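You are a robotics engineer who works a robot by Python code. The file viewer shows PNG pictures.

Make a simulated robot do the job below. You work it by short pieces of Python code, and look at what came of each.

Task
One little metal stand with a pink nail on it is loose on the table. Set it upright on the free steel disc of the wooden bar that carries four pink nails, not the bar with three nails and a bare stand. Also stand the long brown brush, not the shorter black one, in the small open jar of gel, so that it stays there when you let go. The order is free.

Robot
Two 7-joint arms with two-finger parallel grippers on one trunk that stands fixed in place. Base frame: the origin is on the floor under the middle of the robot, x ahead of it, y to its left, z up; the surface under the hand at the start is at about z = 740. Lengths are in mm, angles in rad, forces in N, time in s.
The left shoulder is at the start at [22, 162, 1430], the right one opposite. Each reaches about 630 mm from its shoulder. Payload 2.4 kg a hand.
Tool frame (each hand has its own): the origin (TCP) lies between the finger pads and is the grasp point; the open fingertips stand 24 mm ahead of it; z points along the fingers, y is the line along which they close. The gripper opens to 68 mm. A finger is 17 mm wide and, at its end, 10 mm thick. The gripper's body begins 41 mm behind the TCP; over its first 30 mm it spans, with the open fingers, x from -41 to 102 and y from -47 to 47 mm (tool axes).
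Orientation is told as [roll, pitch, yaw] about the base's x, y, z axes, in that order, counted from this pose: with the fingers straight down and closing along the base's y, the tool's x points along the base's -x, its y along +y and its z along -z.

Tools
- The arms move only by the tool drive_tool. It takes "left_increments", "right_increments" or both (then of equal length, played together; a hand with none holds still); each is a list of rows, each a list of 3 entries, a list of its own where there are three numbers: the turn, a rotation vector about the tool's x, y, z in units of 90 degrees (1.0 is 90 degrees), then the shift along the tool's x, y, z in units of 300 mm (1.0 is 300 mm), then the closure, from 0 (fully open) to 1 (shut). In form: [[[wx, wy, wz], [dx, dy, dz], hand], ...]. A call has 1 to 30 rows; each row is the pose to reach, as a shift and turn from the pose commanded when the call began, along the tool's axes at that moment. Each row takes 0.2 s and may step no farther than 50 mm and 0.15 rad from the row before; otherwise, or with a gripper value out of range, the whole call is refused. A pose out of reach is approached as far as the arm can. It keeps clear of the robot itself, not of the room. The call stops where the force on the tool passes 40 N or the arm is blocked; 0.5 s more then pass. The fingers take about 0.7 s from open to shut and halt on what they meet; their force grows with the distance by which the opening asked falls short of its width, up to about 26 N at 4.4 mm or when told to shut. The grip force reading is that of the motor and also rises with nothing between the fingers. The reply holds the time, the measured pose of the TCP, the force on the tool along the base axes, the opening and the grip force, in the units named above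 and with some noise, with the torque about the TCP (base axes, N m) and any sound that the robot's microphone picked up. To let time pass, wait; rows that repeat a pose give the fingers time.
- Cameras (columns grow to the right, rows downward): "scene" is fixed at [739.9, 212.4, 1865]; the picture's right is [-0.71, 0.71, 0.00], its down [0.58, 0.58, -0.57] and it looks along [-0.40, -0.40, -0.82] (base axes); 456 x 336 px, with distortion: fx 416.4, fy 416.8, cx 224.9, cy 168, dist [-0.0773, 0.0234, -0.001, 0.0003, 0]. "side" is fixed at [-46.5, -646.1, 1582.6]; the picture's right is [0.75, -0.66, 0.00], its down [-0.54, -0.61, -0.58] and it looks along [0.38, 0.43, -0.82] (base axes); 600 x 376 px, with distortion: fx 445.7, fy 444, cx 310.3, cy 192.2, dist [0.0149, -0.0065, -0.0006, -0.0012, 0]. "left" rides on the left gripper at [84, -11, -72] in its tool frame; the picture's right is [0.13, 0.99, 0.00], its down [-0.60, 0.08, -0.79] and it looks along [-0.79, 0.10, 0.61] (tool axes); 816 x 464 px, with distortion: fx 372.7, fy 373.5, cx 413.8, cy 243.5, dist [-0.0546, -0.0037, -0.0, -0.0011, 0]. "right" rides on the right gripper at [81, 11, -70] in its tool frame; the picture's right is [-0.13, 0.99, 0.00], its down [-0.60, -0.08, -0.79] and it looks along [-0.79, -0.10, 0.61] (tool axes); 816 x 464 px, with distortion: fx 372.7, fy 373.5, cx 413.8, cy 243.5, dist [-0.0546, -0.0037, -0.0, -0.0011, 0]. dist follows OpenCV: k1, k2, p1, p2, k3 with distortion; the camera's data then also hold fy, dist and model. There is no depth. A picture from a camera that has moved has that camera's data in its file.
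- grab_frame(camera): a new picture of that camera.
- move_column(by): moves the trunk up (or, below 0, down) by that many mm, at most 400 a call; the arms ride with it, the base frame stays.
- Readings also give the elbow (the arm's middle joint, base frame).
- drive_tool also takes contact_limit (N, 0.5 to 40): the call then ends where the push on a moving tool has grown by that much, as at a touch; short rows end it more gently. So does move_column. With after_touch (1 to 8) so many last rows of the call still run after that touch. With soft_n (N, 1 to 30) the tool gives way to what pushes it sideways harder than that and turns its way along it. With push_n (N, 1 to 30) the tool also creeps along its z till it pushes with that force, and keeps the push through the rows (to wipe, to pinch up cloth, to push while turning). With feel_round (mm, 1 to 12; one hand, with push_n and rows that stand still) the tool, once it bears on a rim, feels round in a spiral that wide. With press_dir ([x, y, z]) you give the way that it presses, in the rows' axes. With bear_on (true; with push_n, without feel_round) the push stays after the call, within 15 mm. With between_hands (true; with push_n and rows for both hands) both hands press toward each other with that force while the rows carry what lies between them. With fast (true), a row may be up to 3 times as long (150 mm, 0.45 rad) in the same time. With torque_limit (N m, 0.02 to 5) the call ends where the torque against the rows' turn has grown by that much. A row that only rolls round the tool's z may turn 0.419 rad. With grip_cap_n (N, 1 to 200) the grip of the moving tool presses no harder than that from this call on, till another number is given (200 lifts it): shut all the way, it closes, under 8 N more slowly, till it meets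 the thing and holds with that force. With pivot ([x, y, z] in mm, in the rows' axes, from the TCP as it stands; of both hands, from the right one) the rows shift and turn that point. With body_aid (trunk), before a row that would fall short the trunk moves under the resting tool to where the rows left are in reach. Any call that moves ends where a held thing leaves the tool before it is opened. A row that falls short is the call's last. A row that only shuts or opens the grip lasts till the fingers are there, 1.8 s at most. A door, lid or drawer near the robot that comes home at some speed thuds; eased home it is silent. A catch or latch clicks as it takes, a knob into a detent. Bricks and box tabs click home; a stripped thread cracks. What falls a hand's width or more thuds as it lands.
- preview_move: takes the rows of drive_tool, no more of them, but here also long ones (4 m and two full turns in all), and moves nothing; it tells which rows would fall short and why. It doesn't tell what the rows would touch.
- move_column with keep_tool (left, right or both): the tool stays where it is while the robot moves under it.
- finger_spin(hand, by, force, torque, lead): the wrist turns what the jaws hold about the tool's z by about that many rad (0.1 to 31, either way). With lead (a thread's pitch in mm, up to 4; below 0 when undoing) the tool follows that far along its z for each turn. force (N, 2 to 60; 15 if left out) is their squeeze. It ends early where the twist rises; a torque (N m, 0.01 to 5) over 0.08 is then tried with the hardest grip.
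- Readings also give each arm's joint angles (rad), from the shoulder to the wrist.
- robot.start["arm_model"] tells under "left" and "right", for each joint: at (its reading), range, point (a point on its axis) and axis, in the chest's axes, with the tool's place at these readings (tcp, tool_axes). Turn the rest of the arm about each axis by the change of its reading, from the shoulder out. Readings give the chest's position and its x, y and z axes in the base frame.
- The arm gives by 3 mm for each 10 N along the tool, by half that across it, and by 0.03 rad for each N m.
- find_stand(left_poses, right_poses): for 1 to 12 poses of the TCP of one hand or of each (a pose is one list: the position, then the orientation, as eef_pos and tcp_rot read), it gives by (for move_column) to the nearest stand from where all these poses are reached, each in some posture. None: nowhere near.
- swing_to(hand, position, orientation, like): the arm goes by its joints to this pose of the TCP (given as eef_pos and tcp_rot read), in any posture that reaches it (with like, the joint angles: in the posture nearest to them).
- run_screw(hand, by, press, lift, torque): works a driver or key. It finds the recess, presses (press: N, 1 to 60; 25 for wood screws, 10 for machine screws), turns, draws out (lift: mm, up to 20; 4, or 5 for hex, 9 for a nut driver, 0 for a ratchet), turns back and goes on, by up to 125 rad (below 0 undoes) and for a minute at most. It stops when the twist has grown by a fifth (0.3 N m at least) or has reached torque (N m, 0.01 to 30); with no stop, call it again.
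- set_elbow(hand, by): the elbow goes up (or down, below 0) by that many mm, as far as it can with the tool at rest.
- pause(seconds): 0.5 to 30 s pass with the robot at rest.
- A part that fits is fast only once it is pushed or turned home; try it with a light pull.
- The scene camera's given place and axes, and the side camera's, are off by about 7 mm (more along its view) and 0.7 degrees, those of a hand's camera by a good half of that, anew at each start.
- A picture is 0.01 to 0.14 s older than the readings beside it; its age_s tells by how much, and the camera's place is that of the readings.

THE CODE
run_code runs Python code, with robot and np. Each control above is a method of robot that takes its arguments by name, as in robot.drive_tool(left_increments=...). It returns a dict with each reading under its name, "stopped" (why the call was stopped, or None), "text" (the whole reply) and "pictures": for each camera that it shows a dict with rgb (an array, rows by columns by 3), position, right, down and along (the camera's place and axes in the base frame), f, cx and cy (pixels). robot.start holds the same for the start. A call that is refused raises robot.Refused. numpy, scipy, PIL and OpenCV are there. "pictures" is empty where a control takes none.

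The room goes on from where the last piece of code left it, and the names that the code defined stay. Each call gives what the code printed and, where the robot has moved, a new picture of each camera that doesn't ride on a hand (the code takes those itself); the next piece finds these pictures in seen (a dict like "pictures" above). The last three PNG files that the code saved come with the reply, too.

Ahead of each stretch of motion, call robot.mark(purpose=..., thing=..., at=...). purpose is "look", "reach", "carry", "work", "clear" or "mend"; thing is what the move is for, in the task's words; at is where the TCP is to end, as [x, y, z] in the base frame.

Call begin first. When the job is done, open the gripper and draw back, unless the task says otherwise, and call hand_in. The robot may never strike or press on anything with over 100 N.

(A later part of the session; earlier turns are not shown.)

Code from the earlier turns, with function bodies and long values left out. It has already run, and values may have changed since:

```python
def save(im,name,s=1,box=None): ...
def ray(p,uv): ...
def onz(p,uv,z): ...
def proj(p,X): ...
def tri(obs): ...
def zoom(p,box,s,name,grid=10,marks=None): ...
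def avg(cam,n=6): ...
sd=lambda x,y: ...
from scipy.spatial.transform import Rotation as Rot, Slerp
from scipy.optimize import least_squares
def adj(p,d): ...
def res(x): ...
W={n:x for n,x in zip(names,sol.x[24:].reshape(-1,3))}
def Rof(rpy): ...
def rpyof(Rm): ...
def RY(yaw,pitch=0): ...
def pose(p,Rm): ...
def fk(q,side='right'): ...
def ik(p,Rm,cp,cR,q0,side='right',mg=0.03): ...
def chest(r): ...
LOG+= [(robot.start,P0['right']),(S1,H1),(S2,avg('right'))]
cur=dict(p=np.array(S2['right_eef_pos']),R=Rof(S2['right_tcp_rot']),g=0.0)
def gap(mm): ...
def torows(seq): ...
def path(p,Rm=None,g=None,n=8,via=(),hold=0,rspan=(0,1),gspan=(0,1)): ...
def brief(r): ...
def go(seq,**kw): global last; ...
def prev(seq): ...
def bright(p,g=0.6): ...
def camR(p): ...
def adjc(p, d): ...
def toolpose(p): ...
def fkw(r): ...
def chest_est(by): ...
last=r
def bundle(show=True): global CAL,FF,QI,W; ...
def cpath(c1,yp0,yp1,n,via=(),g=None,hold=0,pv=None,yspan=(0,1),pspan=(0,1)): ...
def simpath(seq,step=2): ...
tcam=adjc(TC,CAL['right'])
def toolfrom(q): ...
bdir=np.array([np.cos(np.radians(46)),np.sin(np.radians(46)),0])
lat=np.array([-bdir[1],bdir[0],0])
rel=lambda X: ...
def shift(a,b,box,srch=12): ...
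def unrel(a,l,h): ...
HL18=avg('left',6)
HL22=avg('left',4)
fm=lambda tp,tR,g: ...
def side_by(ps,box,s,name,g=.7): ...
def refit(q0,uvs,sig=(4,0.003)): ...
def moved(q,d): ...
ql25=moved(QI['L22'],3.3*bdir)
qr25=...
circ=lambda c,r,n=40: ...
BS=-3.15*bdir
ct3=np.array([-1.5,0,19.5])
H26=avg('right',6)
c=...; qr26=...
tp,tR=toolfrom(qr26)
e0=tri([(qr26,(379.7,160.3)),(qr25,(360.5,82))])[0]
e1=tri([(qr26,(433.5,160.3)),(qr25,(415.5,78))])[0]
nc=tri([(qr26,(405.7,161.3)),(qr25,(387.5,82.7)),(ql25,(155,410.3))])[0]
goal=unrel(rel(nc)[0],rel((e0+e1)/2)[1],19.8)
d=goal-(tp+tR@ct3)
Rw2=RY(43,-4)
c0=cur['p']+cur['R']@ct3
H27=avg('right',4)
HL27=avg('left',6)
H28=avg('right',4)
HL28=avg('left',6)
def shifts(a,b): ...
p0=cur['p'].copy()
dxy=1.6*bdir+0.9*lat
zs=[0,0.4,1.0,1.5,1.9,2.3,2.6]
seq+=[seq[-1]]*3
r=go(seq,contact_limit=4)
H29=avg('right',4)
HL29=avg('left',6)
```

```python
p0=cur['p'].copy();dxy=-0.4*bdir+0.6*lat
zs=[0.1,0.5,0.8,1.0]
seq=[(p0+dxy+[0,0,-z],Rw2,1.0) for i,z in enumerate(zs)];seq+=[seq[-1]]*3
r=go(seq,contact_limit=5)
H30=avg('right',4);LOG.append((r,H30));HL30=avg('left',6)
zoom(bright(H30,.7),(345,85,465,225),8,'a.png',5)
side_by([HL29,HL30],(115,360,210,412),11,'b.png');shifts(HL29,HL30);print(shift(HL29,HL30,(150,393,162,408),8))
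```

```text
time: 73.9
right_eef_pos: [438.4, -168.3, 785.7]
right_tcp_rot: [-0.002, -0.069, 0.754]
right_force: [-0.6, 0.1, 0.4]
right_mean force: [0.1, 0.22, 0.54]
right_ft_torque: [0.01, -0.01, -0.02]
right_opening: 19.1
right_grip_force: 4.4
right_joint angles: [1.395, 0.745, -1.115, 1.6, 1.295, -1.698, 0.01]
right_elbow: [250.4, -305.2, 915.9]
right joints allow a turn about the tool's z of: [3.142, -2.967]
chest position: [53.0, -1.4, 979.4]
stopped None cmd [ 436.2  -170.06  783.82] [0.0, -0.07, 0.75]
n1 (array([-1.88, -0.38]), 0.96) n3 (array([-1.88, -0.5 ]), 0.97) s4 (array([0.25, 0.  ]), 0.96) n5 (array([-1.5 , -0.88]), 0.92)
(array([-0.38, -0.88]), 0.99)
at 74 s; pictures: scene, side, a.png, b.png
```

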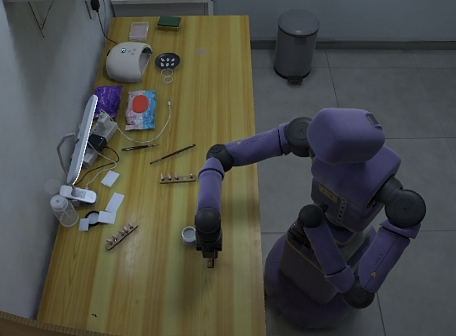

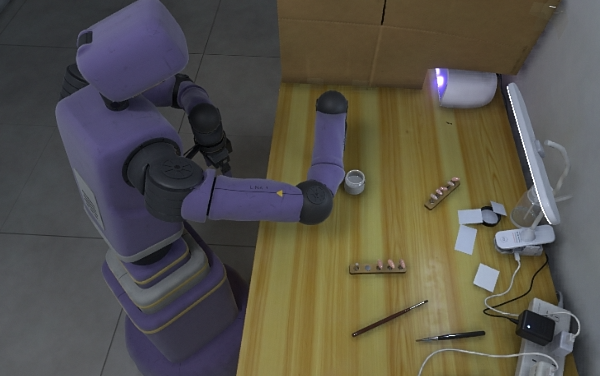

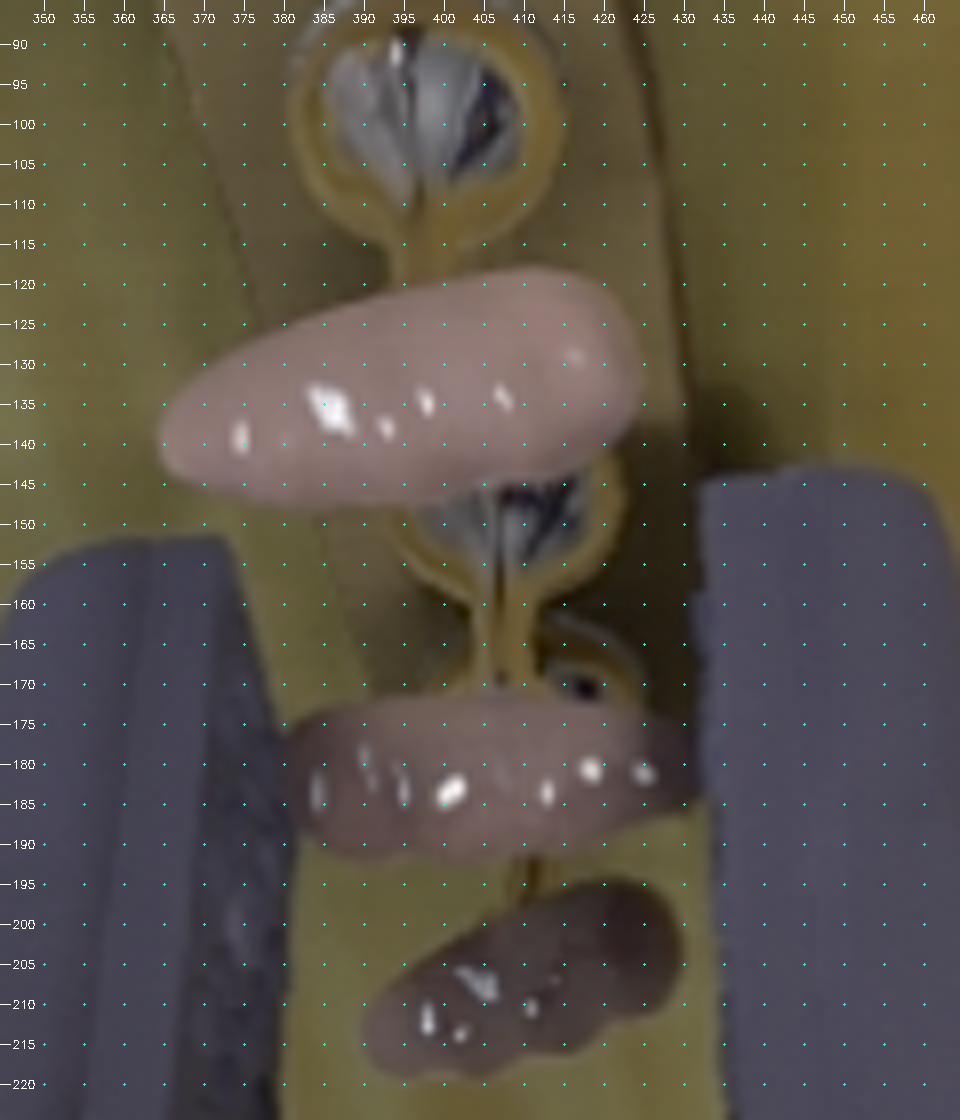

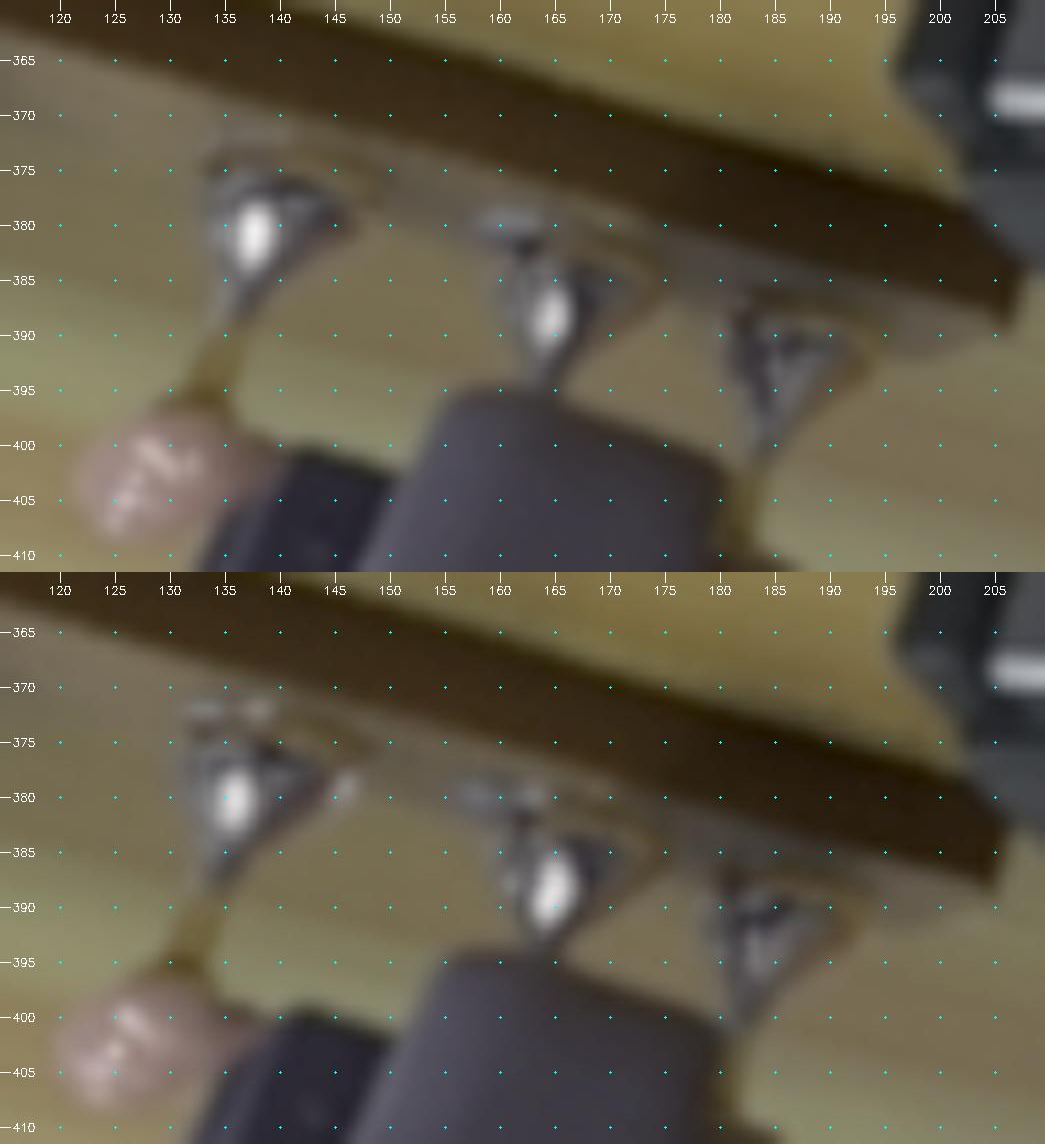

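```python
HLx=avg('left',3);shifts(HL30,HLx)
p0=cur['p'].copy()
seq=[(p0-a*bdir+[0,0,z],Rw2,1.0) for a,z in((1.2,0),(2.8,0),(4.0,0.1),(4.0,0.5))]
robot.mark(purpose='mend',thing='metal stand with a pink nail',at=seq[-1][0].round(1).tolist())
r=go(seq)
H31=avg('right',4);LOG.append((r,H31));HL31=avg('left',6)
zoom(bright(H31,.7),(345,85,465,225),8,'a.png',5)
side_by([HL30,HL31],(115,360,210,412),11,'b.png');shifts(HL30,HL31);print(shift(HL30,HL31,(150,393,162,408),8))
```

```text
n1 (array([0., 0.]), 1.0) n3 (array([0., 0.]), 1.0) s4 (array([0., 0.]), 1.0) n5 (array([0., 0.]), 1.0)
time: 75.0
right_eef_pos: [436.6, -171.5, 785.3]
right_tcp_rot: [-0.002, -0.069, 0.754]
right_force: [0.0, 0.7, 2.0]
right_ft_torque: [0.02, -0.03, 0.01]
right_opening: 19.1
right_grip_force: 4.5
right_joint angles: [1.388, 0.761, -1.11, 1.616, 1.299, -1.696, 0.012]
right_elbow: [247.4, -312.2, 916.6]
right joints allow a turn about the tool's z of: [3.142, -2.967]
chest position: [52.9, -1.3, 979.5]
stopped None cmd [ 433.42 -172.94  784.32] [0.0, -0.07, 0.75]
n1 (array([-5.25, -1.88]), 0.92) n3 (array([-4.75, -1.25]), 0.93) s4 (array([-4.75, -1.62]), 0.97) n5 (array([-4.62, -1.25]), 0.92)
(array([-5.12, -1.62]), 0.99)
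at 75 s; pictures: scene, side, a.png, b.png
```

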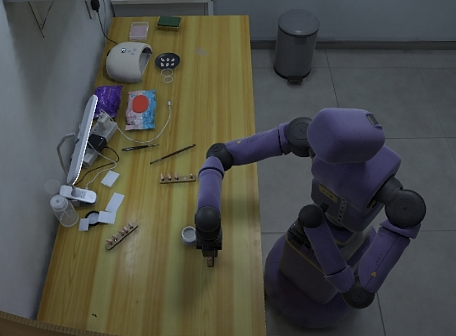

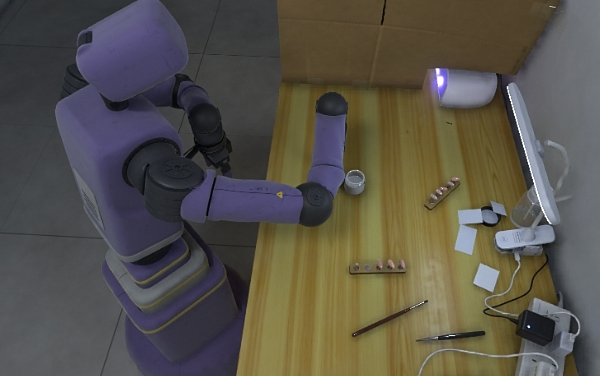

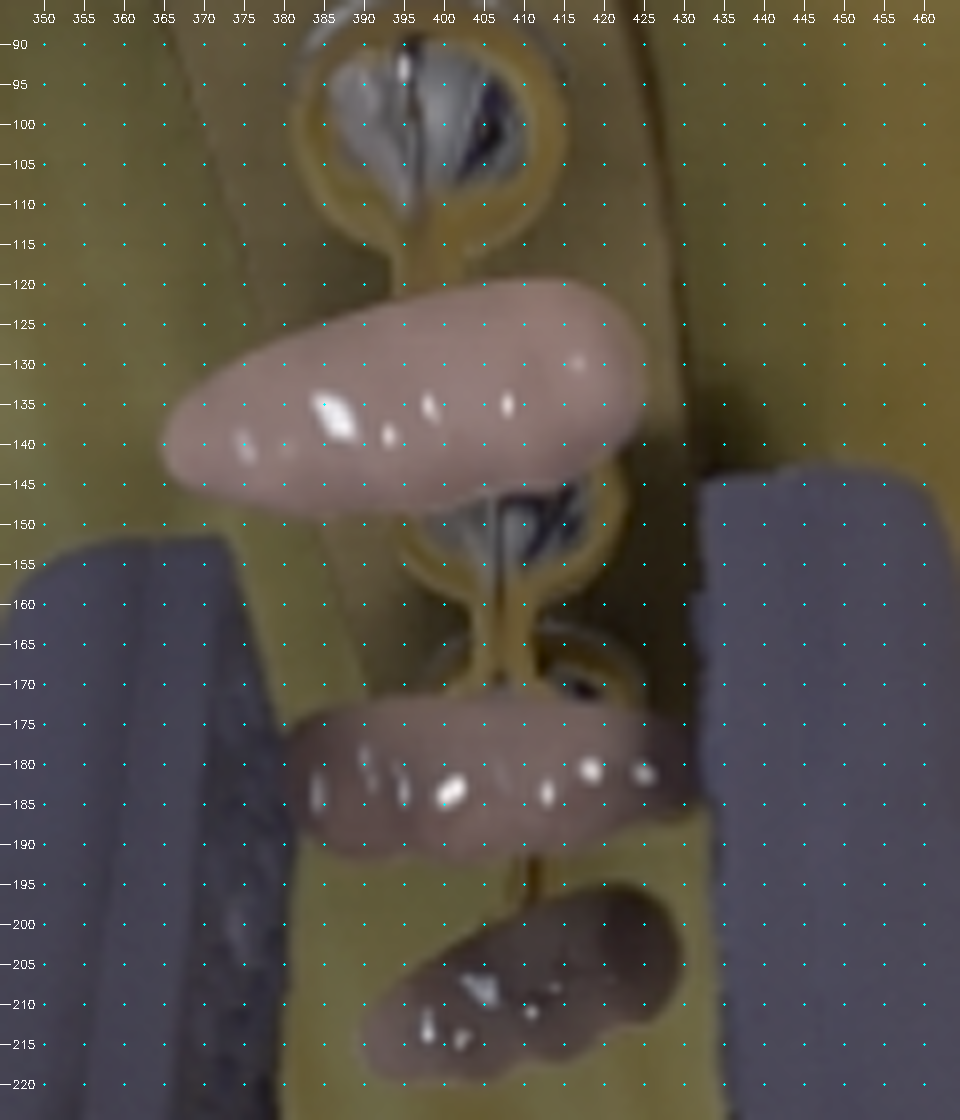

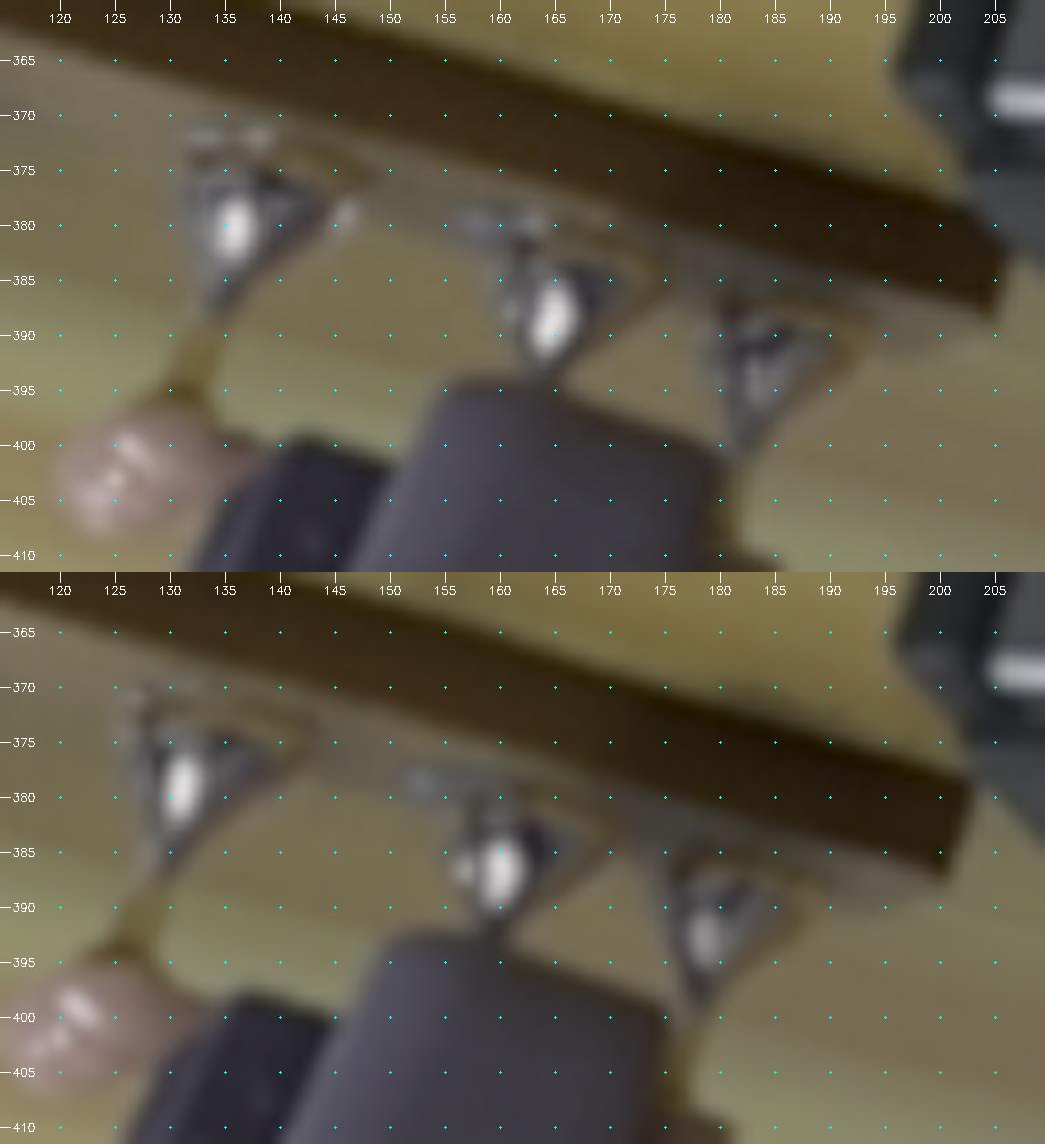

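```python
p0=cur['p'].copy()
robot.mark(purpose='clear',thing='metal stand with a pink nail',at=(p0+[0,0,20]).round(1).tolist())
seq=[(p0+[0,0,0.2],Rw2,gap(32))]*2+[(p0+[0,0,z],Rw2,gap(32)) for z in(3,10,17,20)]
r=go(seq)
H32=avg('right',6);LOG.append((r,H32));HL32=avg('left',8)
zoom(bright(H32,.75),(330,30,470,200),6,'a.png',10)
zoom(bright(HL32,.75),(105,360,210,440),11,'b.png',5);shifts(HL31,HL32)
```

```text
time: 76.8
right_eef_pos: [434.8, -171.7, 804.9]
right_tcp_rot: [0.0, -0.069, 0.754]
right_force: [-0.2, 0.1, 0.2]
right_ft_torque: [0.02, 0.0, -0.01]
right_opening: 32.3
right_grip_force: 0.0
right_joint angles: [1.428, 0.763, -1.089, 1.628, 1.33, -1.749, 0.023]
right_elbow: [249.2, -311.3, 926.1]
right joints allow a turn about the tool's z of: [2.967, -2.967]
chest position: [53.1, -1.4, 979.4]
stopped None cmd [ 433.42 -172.94  804.32] [0.0, -0.07, 0.75]
n1 (array([-0.25,  0.12]), 0.98) n3 (array([-0.5 ,  0.12]), 0.97) s4 (array([-0.62,  0.12]), 0.91) n5 (array([ 0.25, -0.12]), 0.93)
at 77 s; pictures: scene, side, a.png, b.png
```

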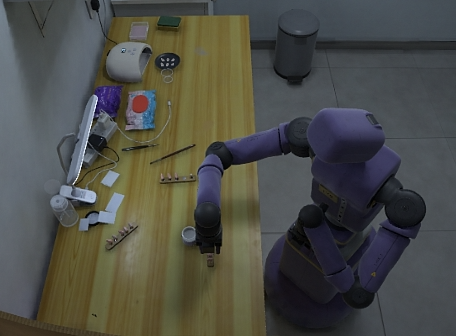

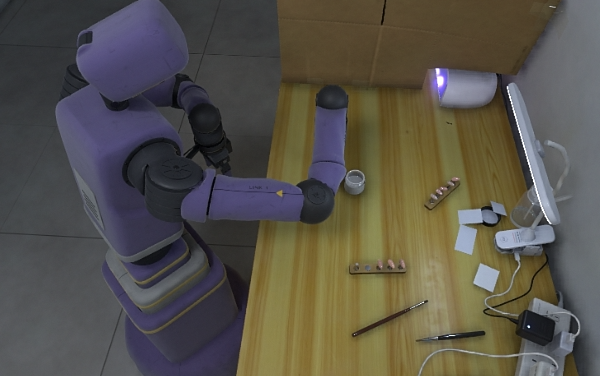

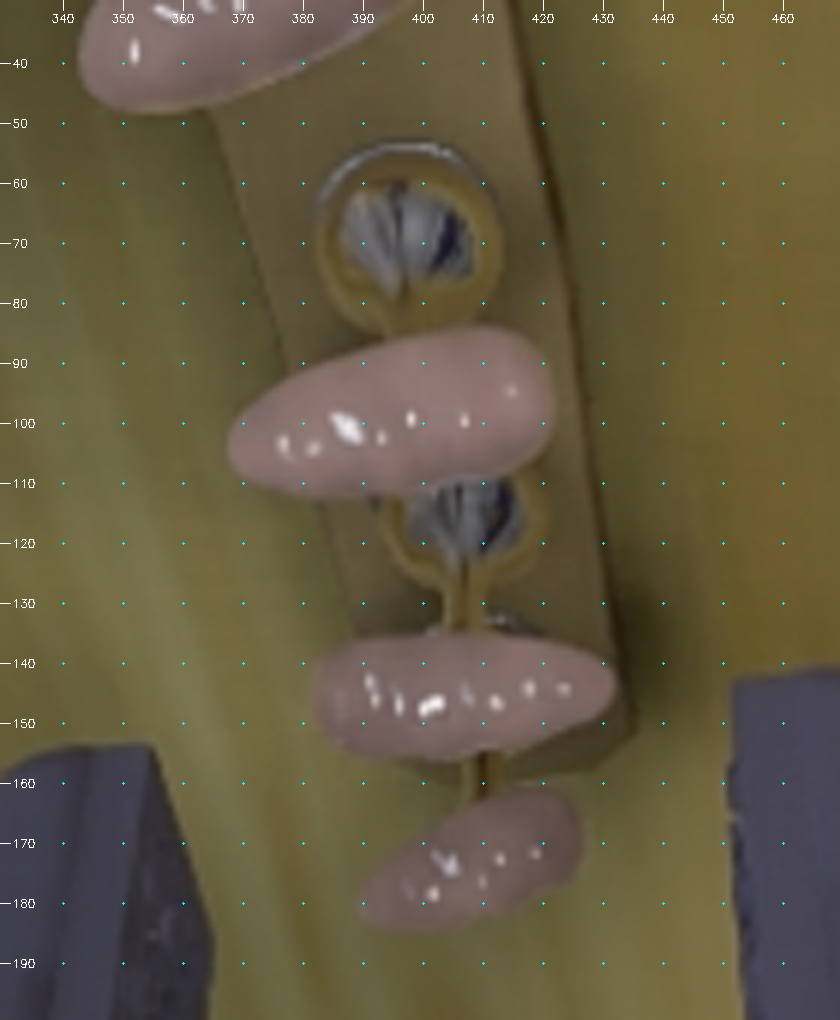

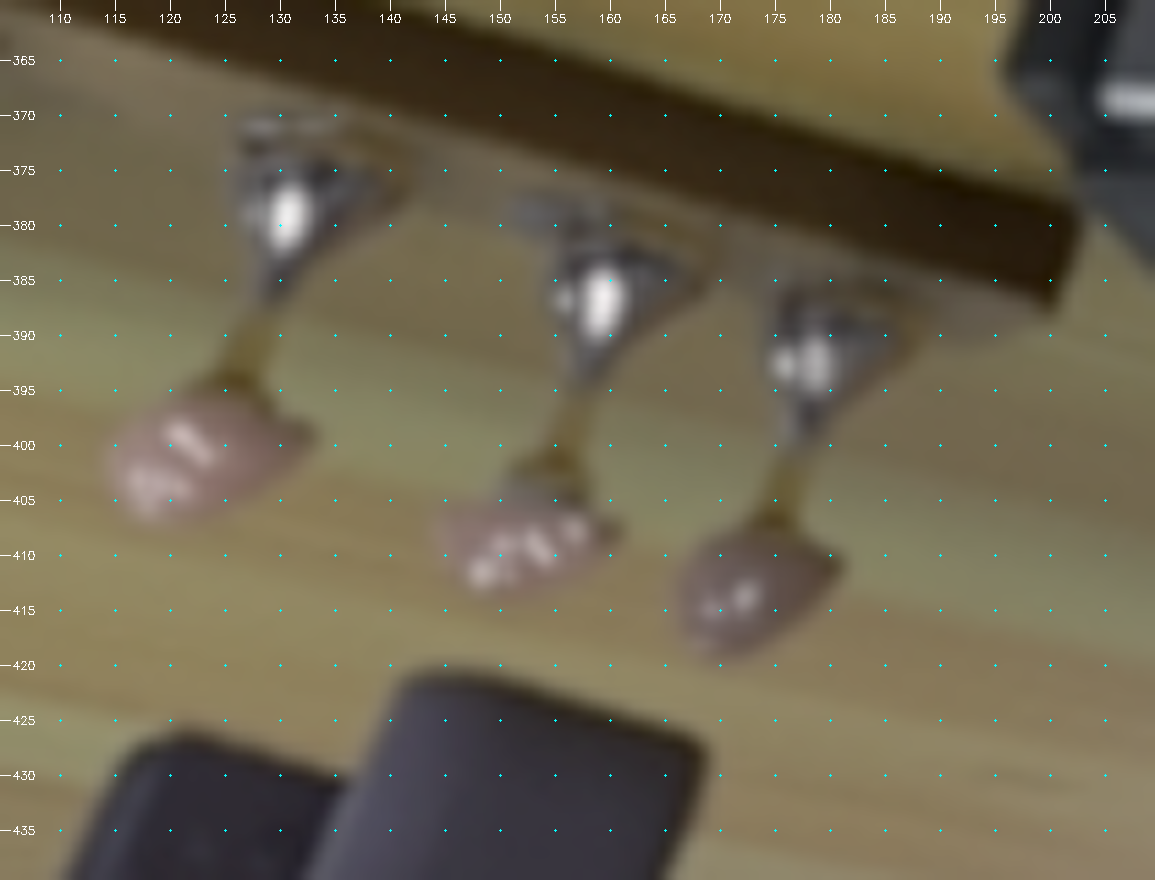

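```python
q7=QI['R7'];zb=W['disc'][2]-0.9
for uv in[(404.3,73),(407.5,66.7),(440,63.3),(447.7,70),(450,120)]:print(rel(onz(q7,uv,zb)))
print('n1',[rel(onz(q7,uv,zb+20)) for uv in[(396,140),(445.5,125),(436,115.5),(415,123)]])
# planar pose of the bar now
def barfit(views,x0=(-7,0.5,0)):
    def T(x,X):
        return W['disc']+Rot.from_euler('z',x[2]).apply(np.array(X)-W['disc'])+x[0]*bdir+x[1]*lat
    def f(x):
        r=[]
        for k,(q,uvs,sg) in enumerate(views):
            e=x[3+3*k:6+3*k];r+=list((proj(moved(q,e),T(x,[W[n] for n in uvs]))-np.array(list(uvs.values()))).ravel()/0.5)+list(e/sg)
        return np.array(r)
    s=least_squares(f,np.r_[x0,np.zeros(3*len(views))]);x=s.x
    print('bar',x[:2],np.degrees(x[2]),x[3:],s.cost)
    return (lambda X:T(x,X)),x,[moved(v[0],x[3+3*k:6+3*k]) for k,v in enumerate(views)]
s1=shift(HL22,HL32,(55,372,78,398),14)[0];s3=shift(HL18,HL32,(125,392,145,411),14)[0];s5=shift(HL18,HL32,(175,404,192,420),14)[0];print(s1,s3,s5)
pl=lambda n,i:proj(QI[i],W[n])[0]
TB,xb,(qr32,ql32)=barfit([(adjc(H32,CAL['right']),dict(n3tip=(367.2,104),n3back=(422,96),barc=(435.5,151.5),n3=(395.7,98.3),n5=(408.8,173),n5tip=(389.3,180.5)),0.8),(QI['L18'],dict(n1=pl('n1','L22')+s1,n3=pl('n3','L18')+s3,n5=pl('n5','L18')+s5),0.2)])
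F4=tri([(qr32,(406.8,112.8)),(ql32,(161.7,382.3))])[0];print(F4,rel(F4)-rel(TB(W['disc'])),'stem',rel(tri([(qr32,(406.5,134)),(ql32,(155.3,401.3))])[0])-rel(TB(W['disc'])))
```

```text
[-76.2   -7.77  -0.9 ]
[-78.81  -6.    -0.9 ]
[-78.54   7.89  -0.9 ]
[-75.18  10.94  -0.9 ]
[-50.09  10.5   -0.9 ]
n1 [array([-56.62, -14.09,  19.1 ]), array([-61.55,   8.  ,  19.1 ]), array([-66.65,   4.39,  19.1 ]), array([-64.16,  -4.7 ,  19.1 ])]
[-13.12  -3.62] [-11.    -2.75] [-9.38 -2.38]
bar [-7.66  0.57] 0.4687185787369159 [ 0.15  0.35  0.15 -0.01 -0.02 -0.01] 1.3867782478855806
[ 436.51 -169.17  746.96] [2.44 0.58 1.24] stem [ 2.52  0.52 14.89]
at 77 s; pictures: none, as the robot has not moved
```

```python
def B(a,l,h): return TB(unrel(a,l,h))
DSC=TB(W['disc']);F4=DSC+3.0*bdir+0.55*lat
Rb=RY(45.3,-8);pb=B(-63,1.3,-3.5)-Rb@[-8.5,0,24];print('right',pb,ik(pb,Rb,*chest(last),np.array(last['right_joint angles'])))
psi=np.radians(27);ev=np.cos(psi)*bdir+np.sin(psi)*lat;mv=-np.sin(psi)*bdir+np.cos(psi)*lat
up=np.tan(np.radians(12))*ev+np.tan(np.radians(19))*mv+[0,0,1];up/=np.linalg.norm(up)
zl=-up;xl=ev-(ev@zl)*zl;xl/=np.linalg.norm(xl);RL=np.stack([xl,np.cross(zl,xl),zl],1);print(RL,np.degrees(rpyof(RL)))
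GL=34;cl=np.array([-8.5,-GL/2,24])
cgoal=F4+6.5*ev+0.0*mv+[0,0,4.0];pL=cgoal-RL@cl;print('left',pL)
print(ik(pL,RL,*chest(last),np.array(last['left_joint angles']),'left'),ik(pL,RL,*chest(last),np.array([1.3,0,-1.,1.,1.,-1.5,-1]),'left'),ik(pL,RL,*chest(last),np.array([1.3,0,-1.,1.,1.,-1.5,2.5]),'left'))
RL2=RL@np.diag([-1,-1,1]);print(ik(pL,RL2,*chest(last),np.array(last['left_joint angles']),'left'))
print(robot.find_stand(left_poses=[pose(pL,RL)],right_poses=[pose(pb,Rb)])['text'])
print([l for l in last['text'].split('\n') if l.startswith('left')])
```

```text
right [ 382.63 -224.46  764.8 ] (array([ 1.12,  1.09, -0.96,  1.9 ,  1.33, -1.54, -0.09]), np.float64(0.00016922822135164188), array([ 182.09, -363.8 ,  911.18]))
[[ 0.35  0.9   0.25]
 [ 0.92 -0.28 -0.28]
 [-0.19  0.33 -0.93]] [  19.35  -10.74 -110.74]
left [ 451.21 -152.7   775.91]
(array([ 1.54, -0.24, -1.39,  0.9 ,  1.14, -1.24, -0.77]), np.float64(0.004837344288272), array([290.77,  81.53, 929.02])) (array([ 1.57, -0.23, -1.45,  0.9 ,  1.21, -1.21, -0.76]), np.float64(0.0005860039713892425), array([292.2 ,  82.37, 934.65])) (array([ 0.63, -0.37, -0.75,  1.55,  2.83,  1.51,  2.07]), np.float64(100.70726976775214), array([178.19,  59.76, 788.27]))
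(array([ 1.51, -0.24, -1.34,  0.9 ,  1.09, -1.27,  2.36]), np.float64(0.002257965937158622), array([289.33,  80.59, 924.22]))
by: None
['left_eef_pos: [226.3, -4.2, 757.3]', 'left_tcp_rot: [0.003, 0.001, 0.0]', 'left_force: [0.1, -0.8, -0.4]', 'left_ft_torque: [0.0, 0.02, -0.02]', 'left_opening: 68.1', 'left_grip_force: 0.2', 'left_joint angles: [1.129, 0.248, -1.319, 2.316, 1.129, -2.021, 1.887]', 'left_elbow: [265.0, 194.2, 840.6]']
at 77 s; pictures: scene, side
```

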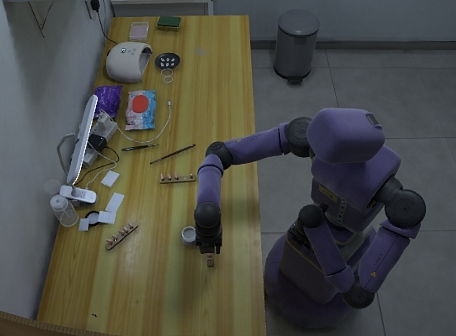

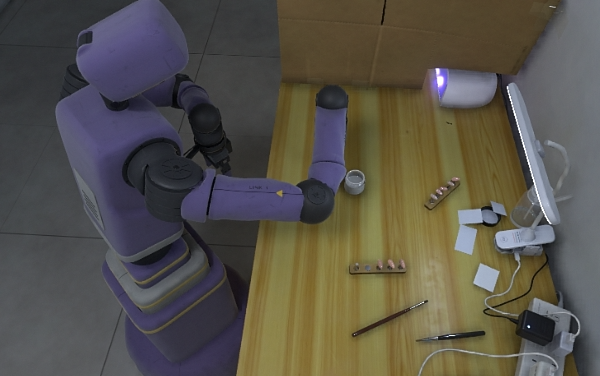

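```python
print(robot.find_stand(left_poses=[pose(pL,RL)])['text'],robot.find_stand(right_poses=[pose(pb,Rb)])['text'])
curL=dict(p=np.array(last['left_eef_pos']),R=Rof(last['left_tcp_rot']),g=0.0);curR=cur
def rowsof(c,seq): return [[(Rot.from_matrix(c['R'].T@Rm).as_rotvec()/(np.pi/2)).tolist(),(c['R'].T@(np.array(p)-c['p'])/300).tolist(),float(g)] for p,Rm,g in seq]
def pathof(c,*a,**k):
    global cur
    cur=c
    try: return path(*a,**k)
    finally: cur=curR
for pit in(-8,-20,-30):
    Rb_=RY(45.3,pit);pb_=B(-63,1.3,-5.9+17*np.sin(np.radians(-pit)))-Rb_@[-8.5,0,24]
    print(pit,robot.find_stand(left_poses=[pose(pL,RL)],right_poses=[pose(pb_,Rb_)])['text'])
    sl=pathof(curL,pL+35*up,RL,gap(GL),n=20,via=[[260,-10,830]])+[(pL+s*up,RL,gap(GL)) for s in(20,10,0)]+[(pL-5*ev,RL,gap(GL))]
    sr=pathof(curR,pb_,Rb_,gap(30),n=10,via=[pb_+[0,0,50]],hold=14)
    print(robot.preview_move(left_increments=rowsof(curL,sl),right_increments=rowsof(curR,sr))['text'])
```

```text
by: None by: 0.0
-8 by: None
every row is in reach
-20 by: None
every row is in reach
-30 by: None
every row is in reach
at 77 s; pictures: scene, side
```

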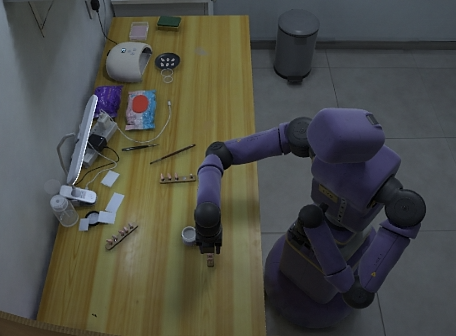

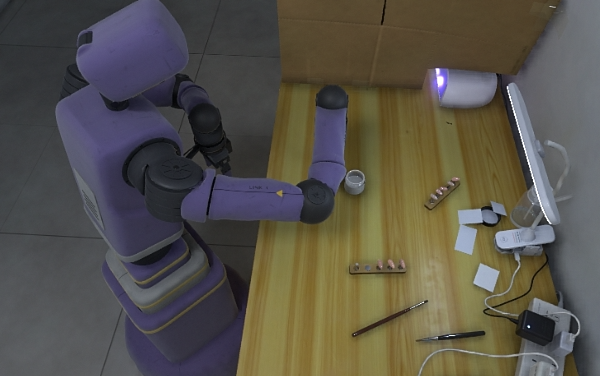

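```python
Rb=RY(45.3,-10);off=np.array([-0.4,-1.7,1.7]);pb=B(-63,1.3,-2.9)-Rb@[-8.5,0,24]+off
ph=pb-10*Rb[:,2]
seq=path(ph,Rb,gap(30),n=12,via=[pb-45*Rb[:,2],pb-50*Rb[:,2],pb-35*Rb[:,2]])
for p_,R_,g_ in seq: print(rel(p_-off+R_@[-8.5,-15,24])-rel(DSC))
robot.mark(purpose='mend',thing='wooden bar with four pink nails',at=pb.round(1).tolist())
r=go(seq)
H33=avg('right',6);LOG.append((r,H33));HL33=avg('left',6)
zoom(bright(H33,.75),(310,70,510,310),5,'a.png',10)
zoom(bright(HL33,.75),(0,310,210,440),6,'b.png',10);shifts(HL32,HL33)
```

```text
[  2.19 -14.43  34.1 ]
[-13.21 -14.42  35.53]
[-31.81 -14.41  37.38]
[-48.47 -14.38  38.92]
[-60.31 -14.35  39.26]
[-66.85 -14.32  37.6 ]
[-69.2  -14.28  33.61]
[-69.03 -14.25  27.61]
[-67.77 -14.23  20.55]
[-66.37 -14.21  13.8 ]
[-65.32 -14.2    8.84]
[-64.93 -14.19   6.95]
time: 79.5
right_eef_pos: [382.3, -225.3, 776.0]
right_tcp_rot: [0.0, -0.179, 0.795]
right_force: [0.8, 0.2, -0.1]
right_ft_torque: [0.0, 0.02, 0.0]
right_opening: 29.7
right_grip_force: 0.1
right_joint angles: [1.196, 1.147, -1.009, 1.944, 1.382, -1.503, -0.075]
right_elbow: [175.1, -373.5, 921.5]
right joints allow a turn about the tool's z of: [3.142, -2.793]
chest position: [52.5, -2.0, 979.5]
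stopped None cmd [ 380.46 -227.95  776.52] [0.0, -0.175, 0.791]
n1 (array([0.25, 0.5 ]), 0.69) n3 (array([ 0.62, -0.12]), 0.95) s4 (array([0.25, 0.  ]), 0.96) n5 (array([ 0.12, -0.12]), 0.86)
at 80 s; pictures: scene, side, a.png, b.png
```

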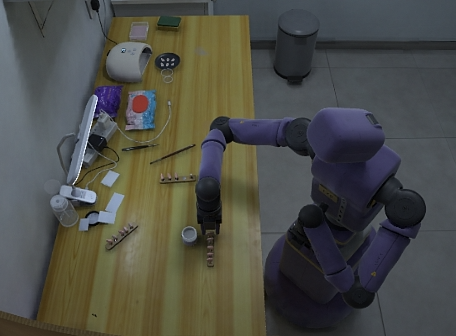

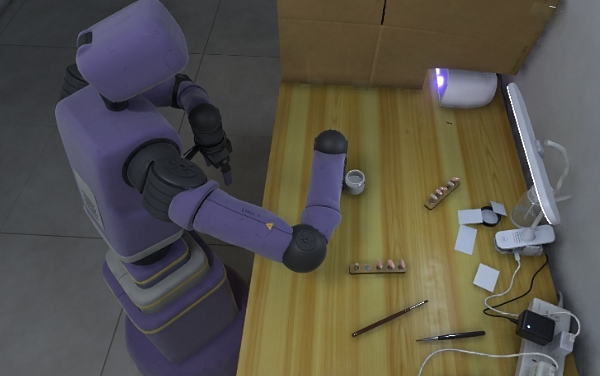

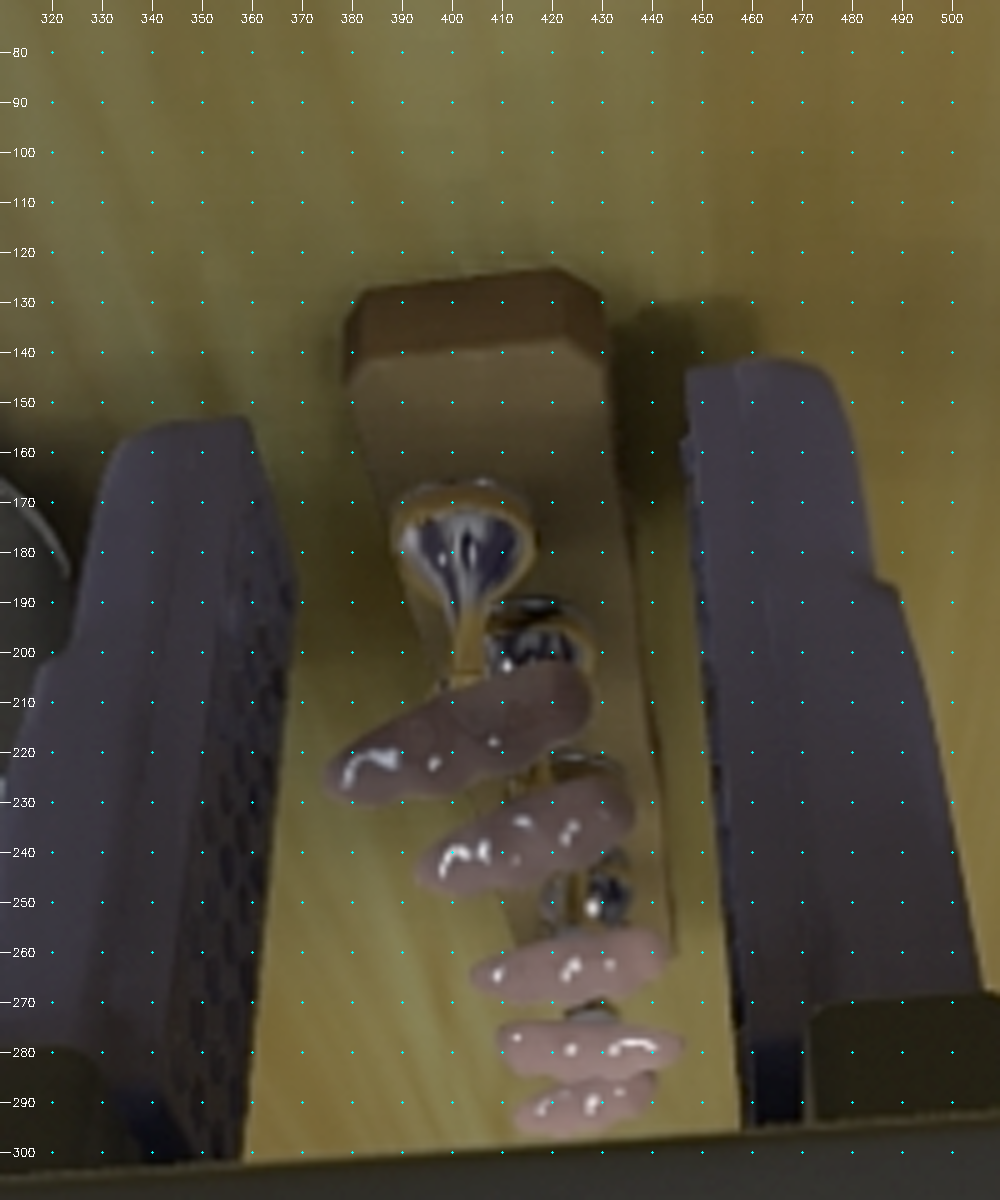

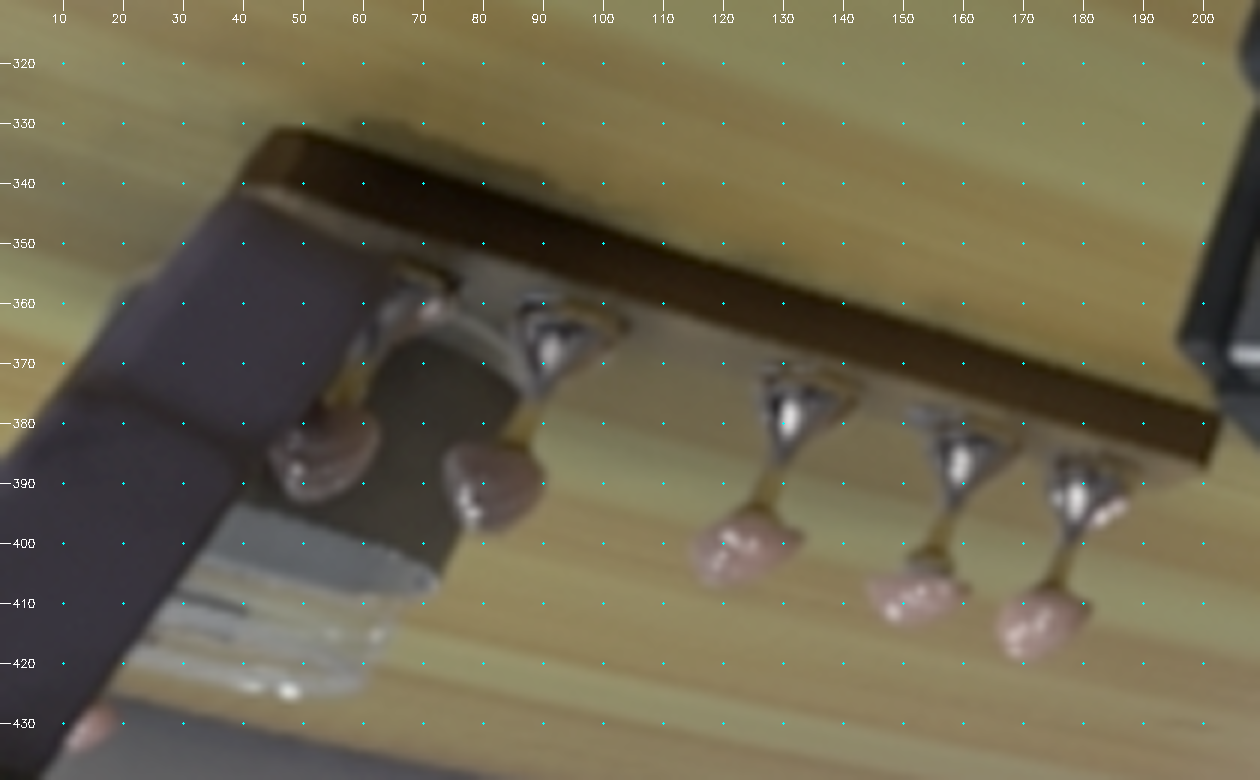

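```python
q33=adjc(H33,CAL['right'])
known=[((378.7,146.5),B(-76.2,-7.77,-.9)),((383.5,142),B(-78.8,-6,-.9)),((422.5,138),B(-78.5,7.9,-.9)),((431.3,144),B(-75.2,10.94,-.9)),((403.3,265.3),TB(W['n3tip'])),((412,293.5),TB(W['n5tip'])),((426.8,290.5),TB(W['n5'])),((423.7,262.5),TB(W['n3']))]
s=least_squares(lambda e:np.r_[(proj(moved(q33,e),[k[1] for k in known])-np.array([k[0] for k in known])).ravel()/0.8,e/0.8],np.zeros(3));print(s.x,s.cost)
q33=moved(q33,s.x);tp,tR=toolfrom(q33);d=B(-63.5,1.4,-2.7)-(tp+tR@[-8.5,0,24]);print(d,d@bdir,d@lat,np.degrees(rpyof(tR)))
e0=onz(q33,(431.3,144),zb);e1=onz(q33,(445,258),zb);hd=np.degrees(np.arctan2(*(e1-e0)[[1,0]]));print('edge heading',hd)
pb=cur['p']+d
seq=path(pb,Rb,gap(25),n=5)
r=go(seq,contact_limit=3)
if not r['stopped']:
    r=go([(pb,Rb,1.0)]*3,grip_cap_n=7.5)
H34=avg('right',6);LOG.append((r,H34));HL34=avg('left',6)
zoom(bright(H34,.75),(310,70,510,310),5,'a.png',10)
zoom(bright(HL34,.75),(0,310,210,440),6,'b.png',10)
```

```text
[ 1.06  0.47 -1.  ] 6.502507358211947
[ 0.24  0.91 -9.66] 0.8180511572881183 0.46219564546425795 [  0.01 -10.38  45.55]
edge heading 45.49883095676524
time: 80.9
right_eef_pos: [382.7, -225.1, 766.5]
right_tcp_rot: [0.001, -0.177, 0.795]
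right_force: [0.1, -0.3, -0.4]
right_ft_torque: [-0.01, 0.01, -0.04]
right_opening: 25.4
right_grip_force: 0.1
right_joint angles: [1.173, 1.14, -1.019, 1.936, 1.361, -1.477, -0.077]
right_elbow: [173.6, -368.6, 918.9]
right joints allow a turn about the tool's z of: [3.142, -2.793]
chest position: [52.5, -1.9, 979.5]
stopped None cmd [ 380.69 -227.04  766.86] [0.0, -0.175, 0.791]
time: 82.3
right_eef_pos: [382.7, -225.4, 766.6]
right_tcp_rot: [-0.001, -0.177, 0.794]
right_force: [-0.7, -0.3, -0.6]
right_mean force: [0.12, 0.0, -0.05]
right_ft_torque: [0.01, 0.02, -0.02]
right_opening: 18.9
right_grip_force: 6.3
right_joint angles: [1.173, 1.141, -1.019, 1.936, 1.361, -1.477, -0.077]
right_elbow: [173.6, -368.6, 918.9]
right joints allow a turn about the tool's z of: [3.142, -2.793]
chest position: [52.5, -1.9, 979.5]
stopped None cmd [ 380.69 -227.04  766.86] [0.0, -0.175, 0.791]
at 82 s; pictures: scene, side, a.png, b.png
```

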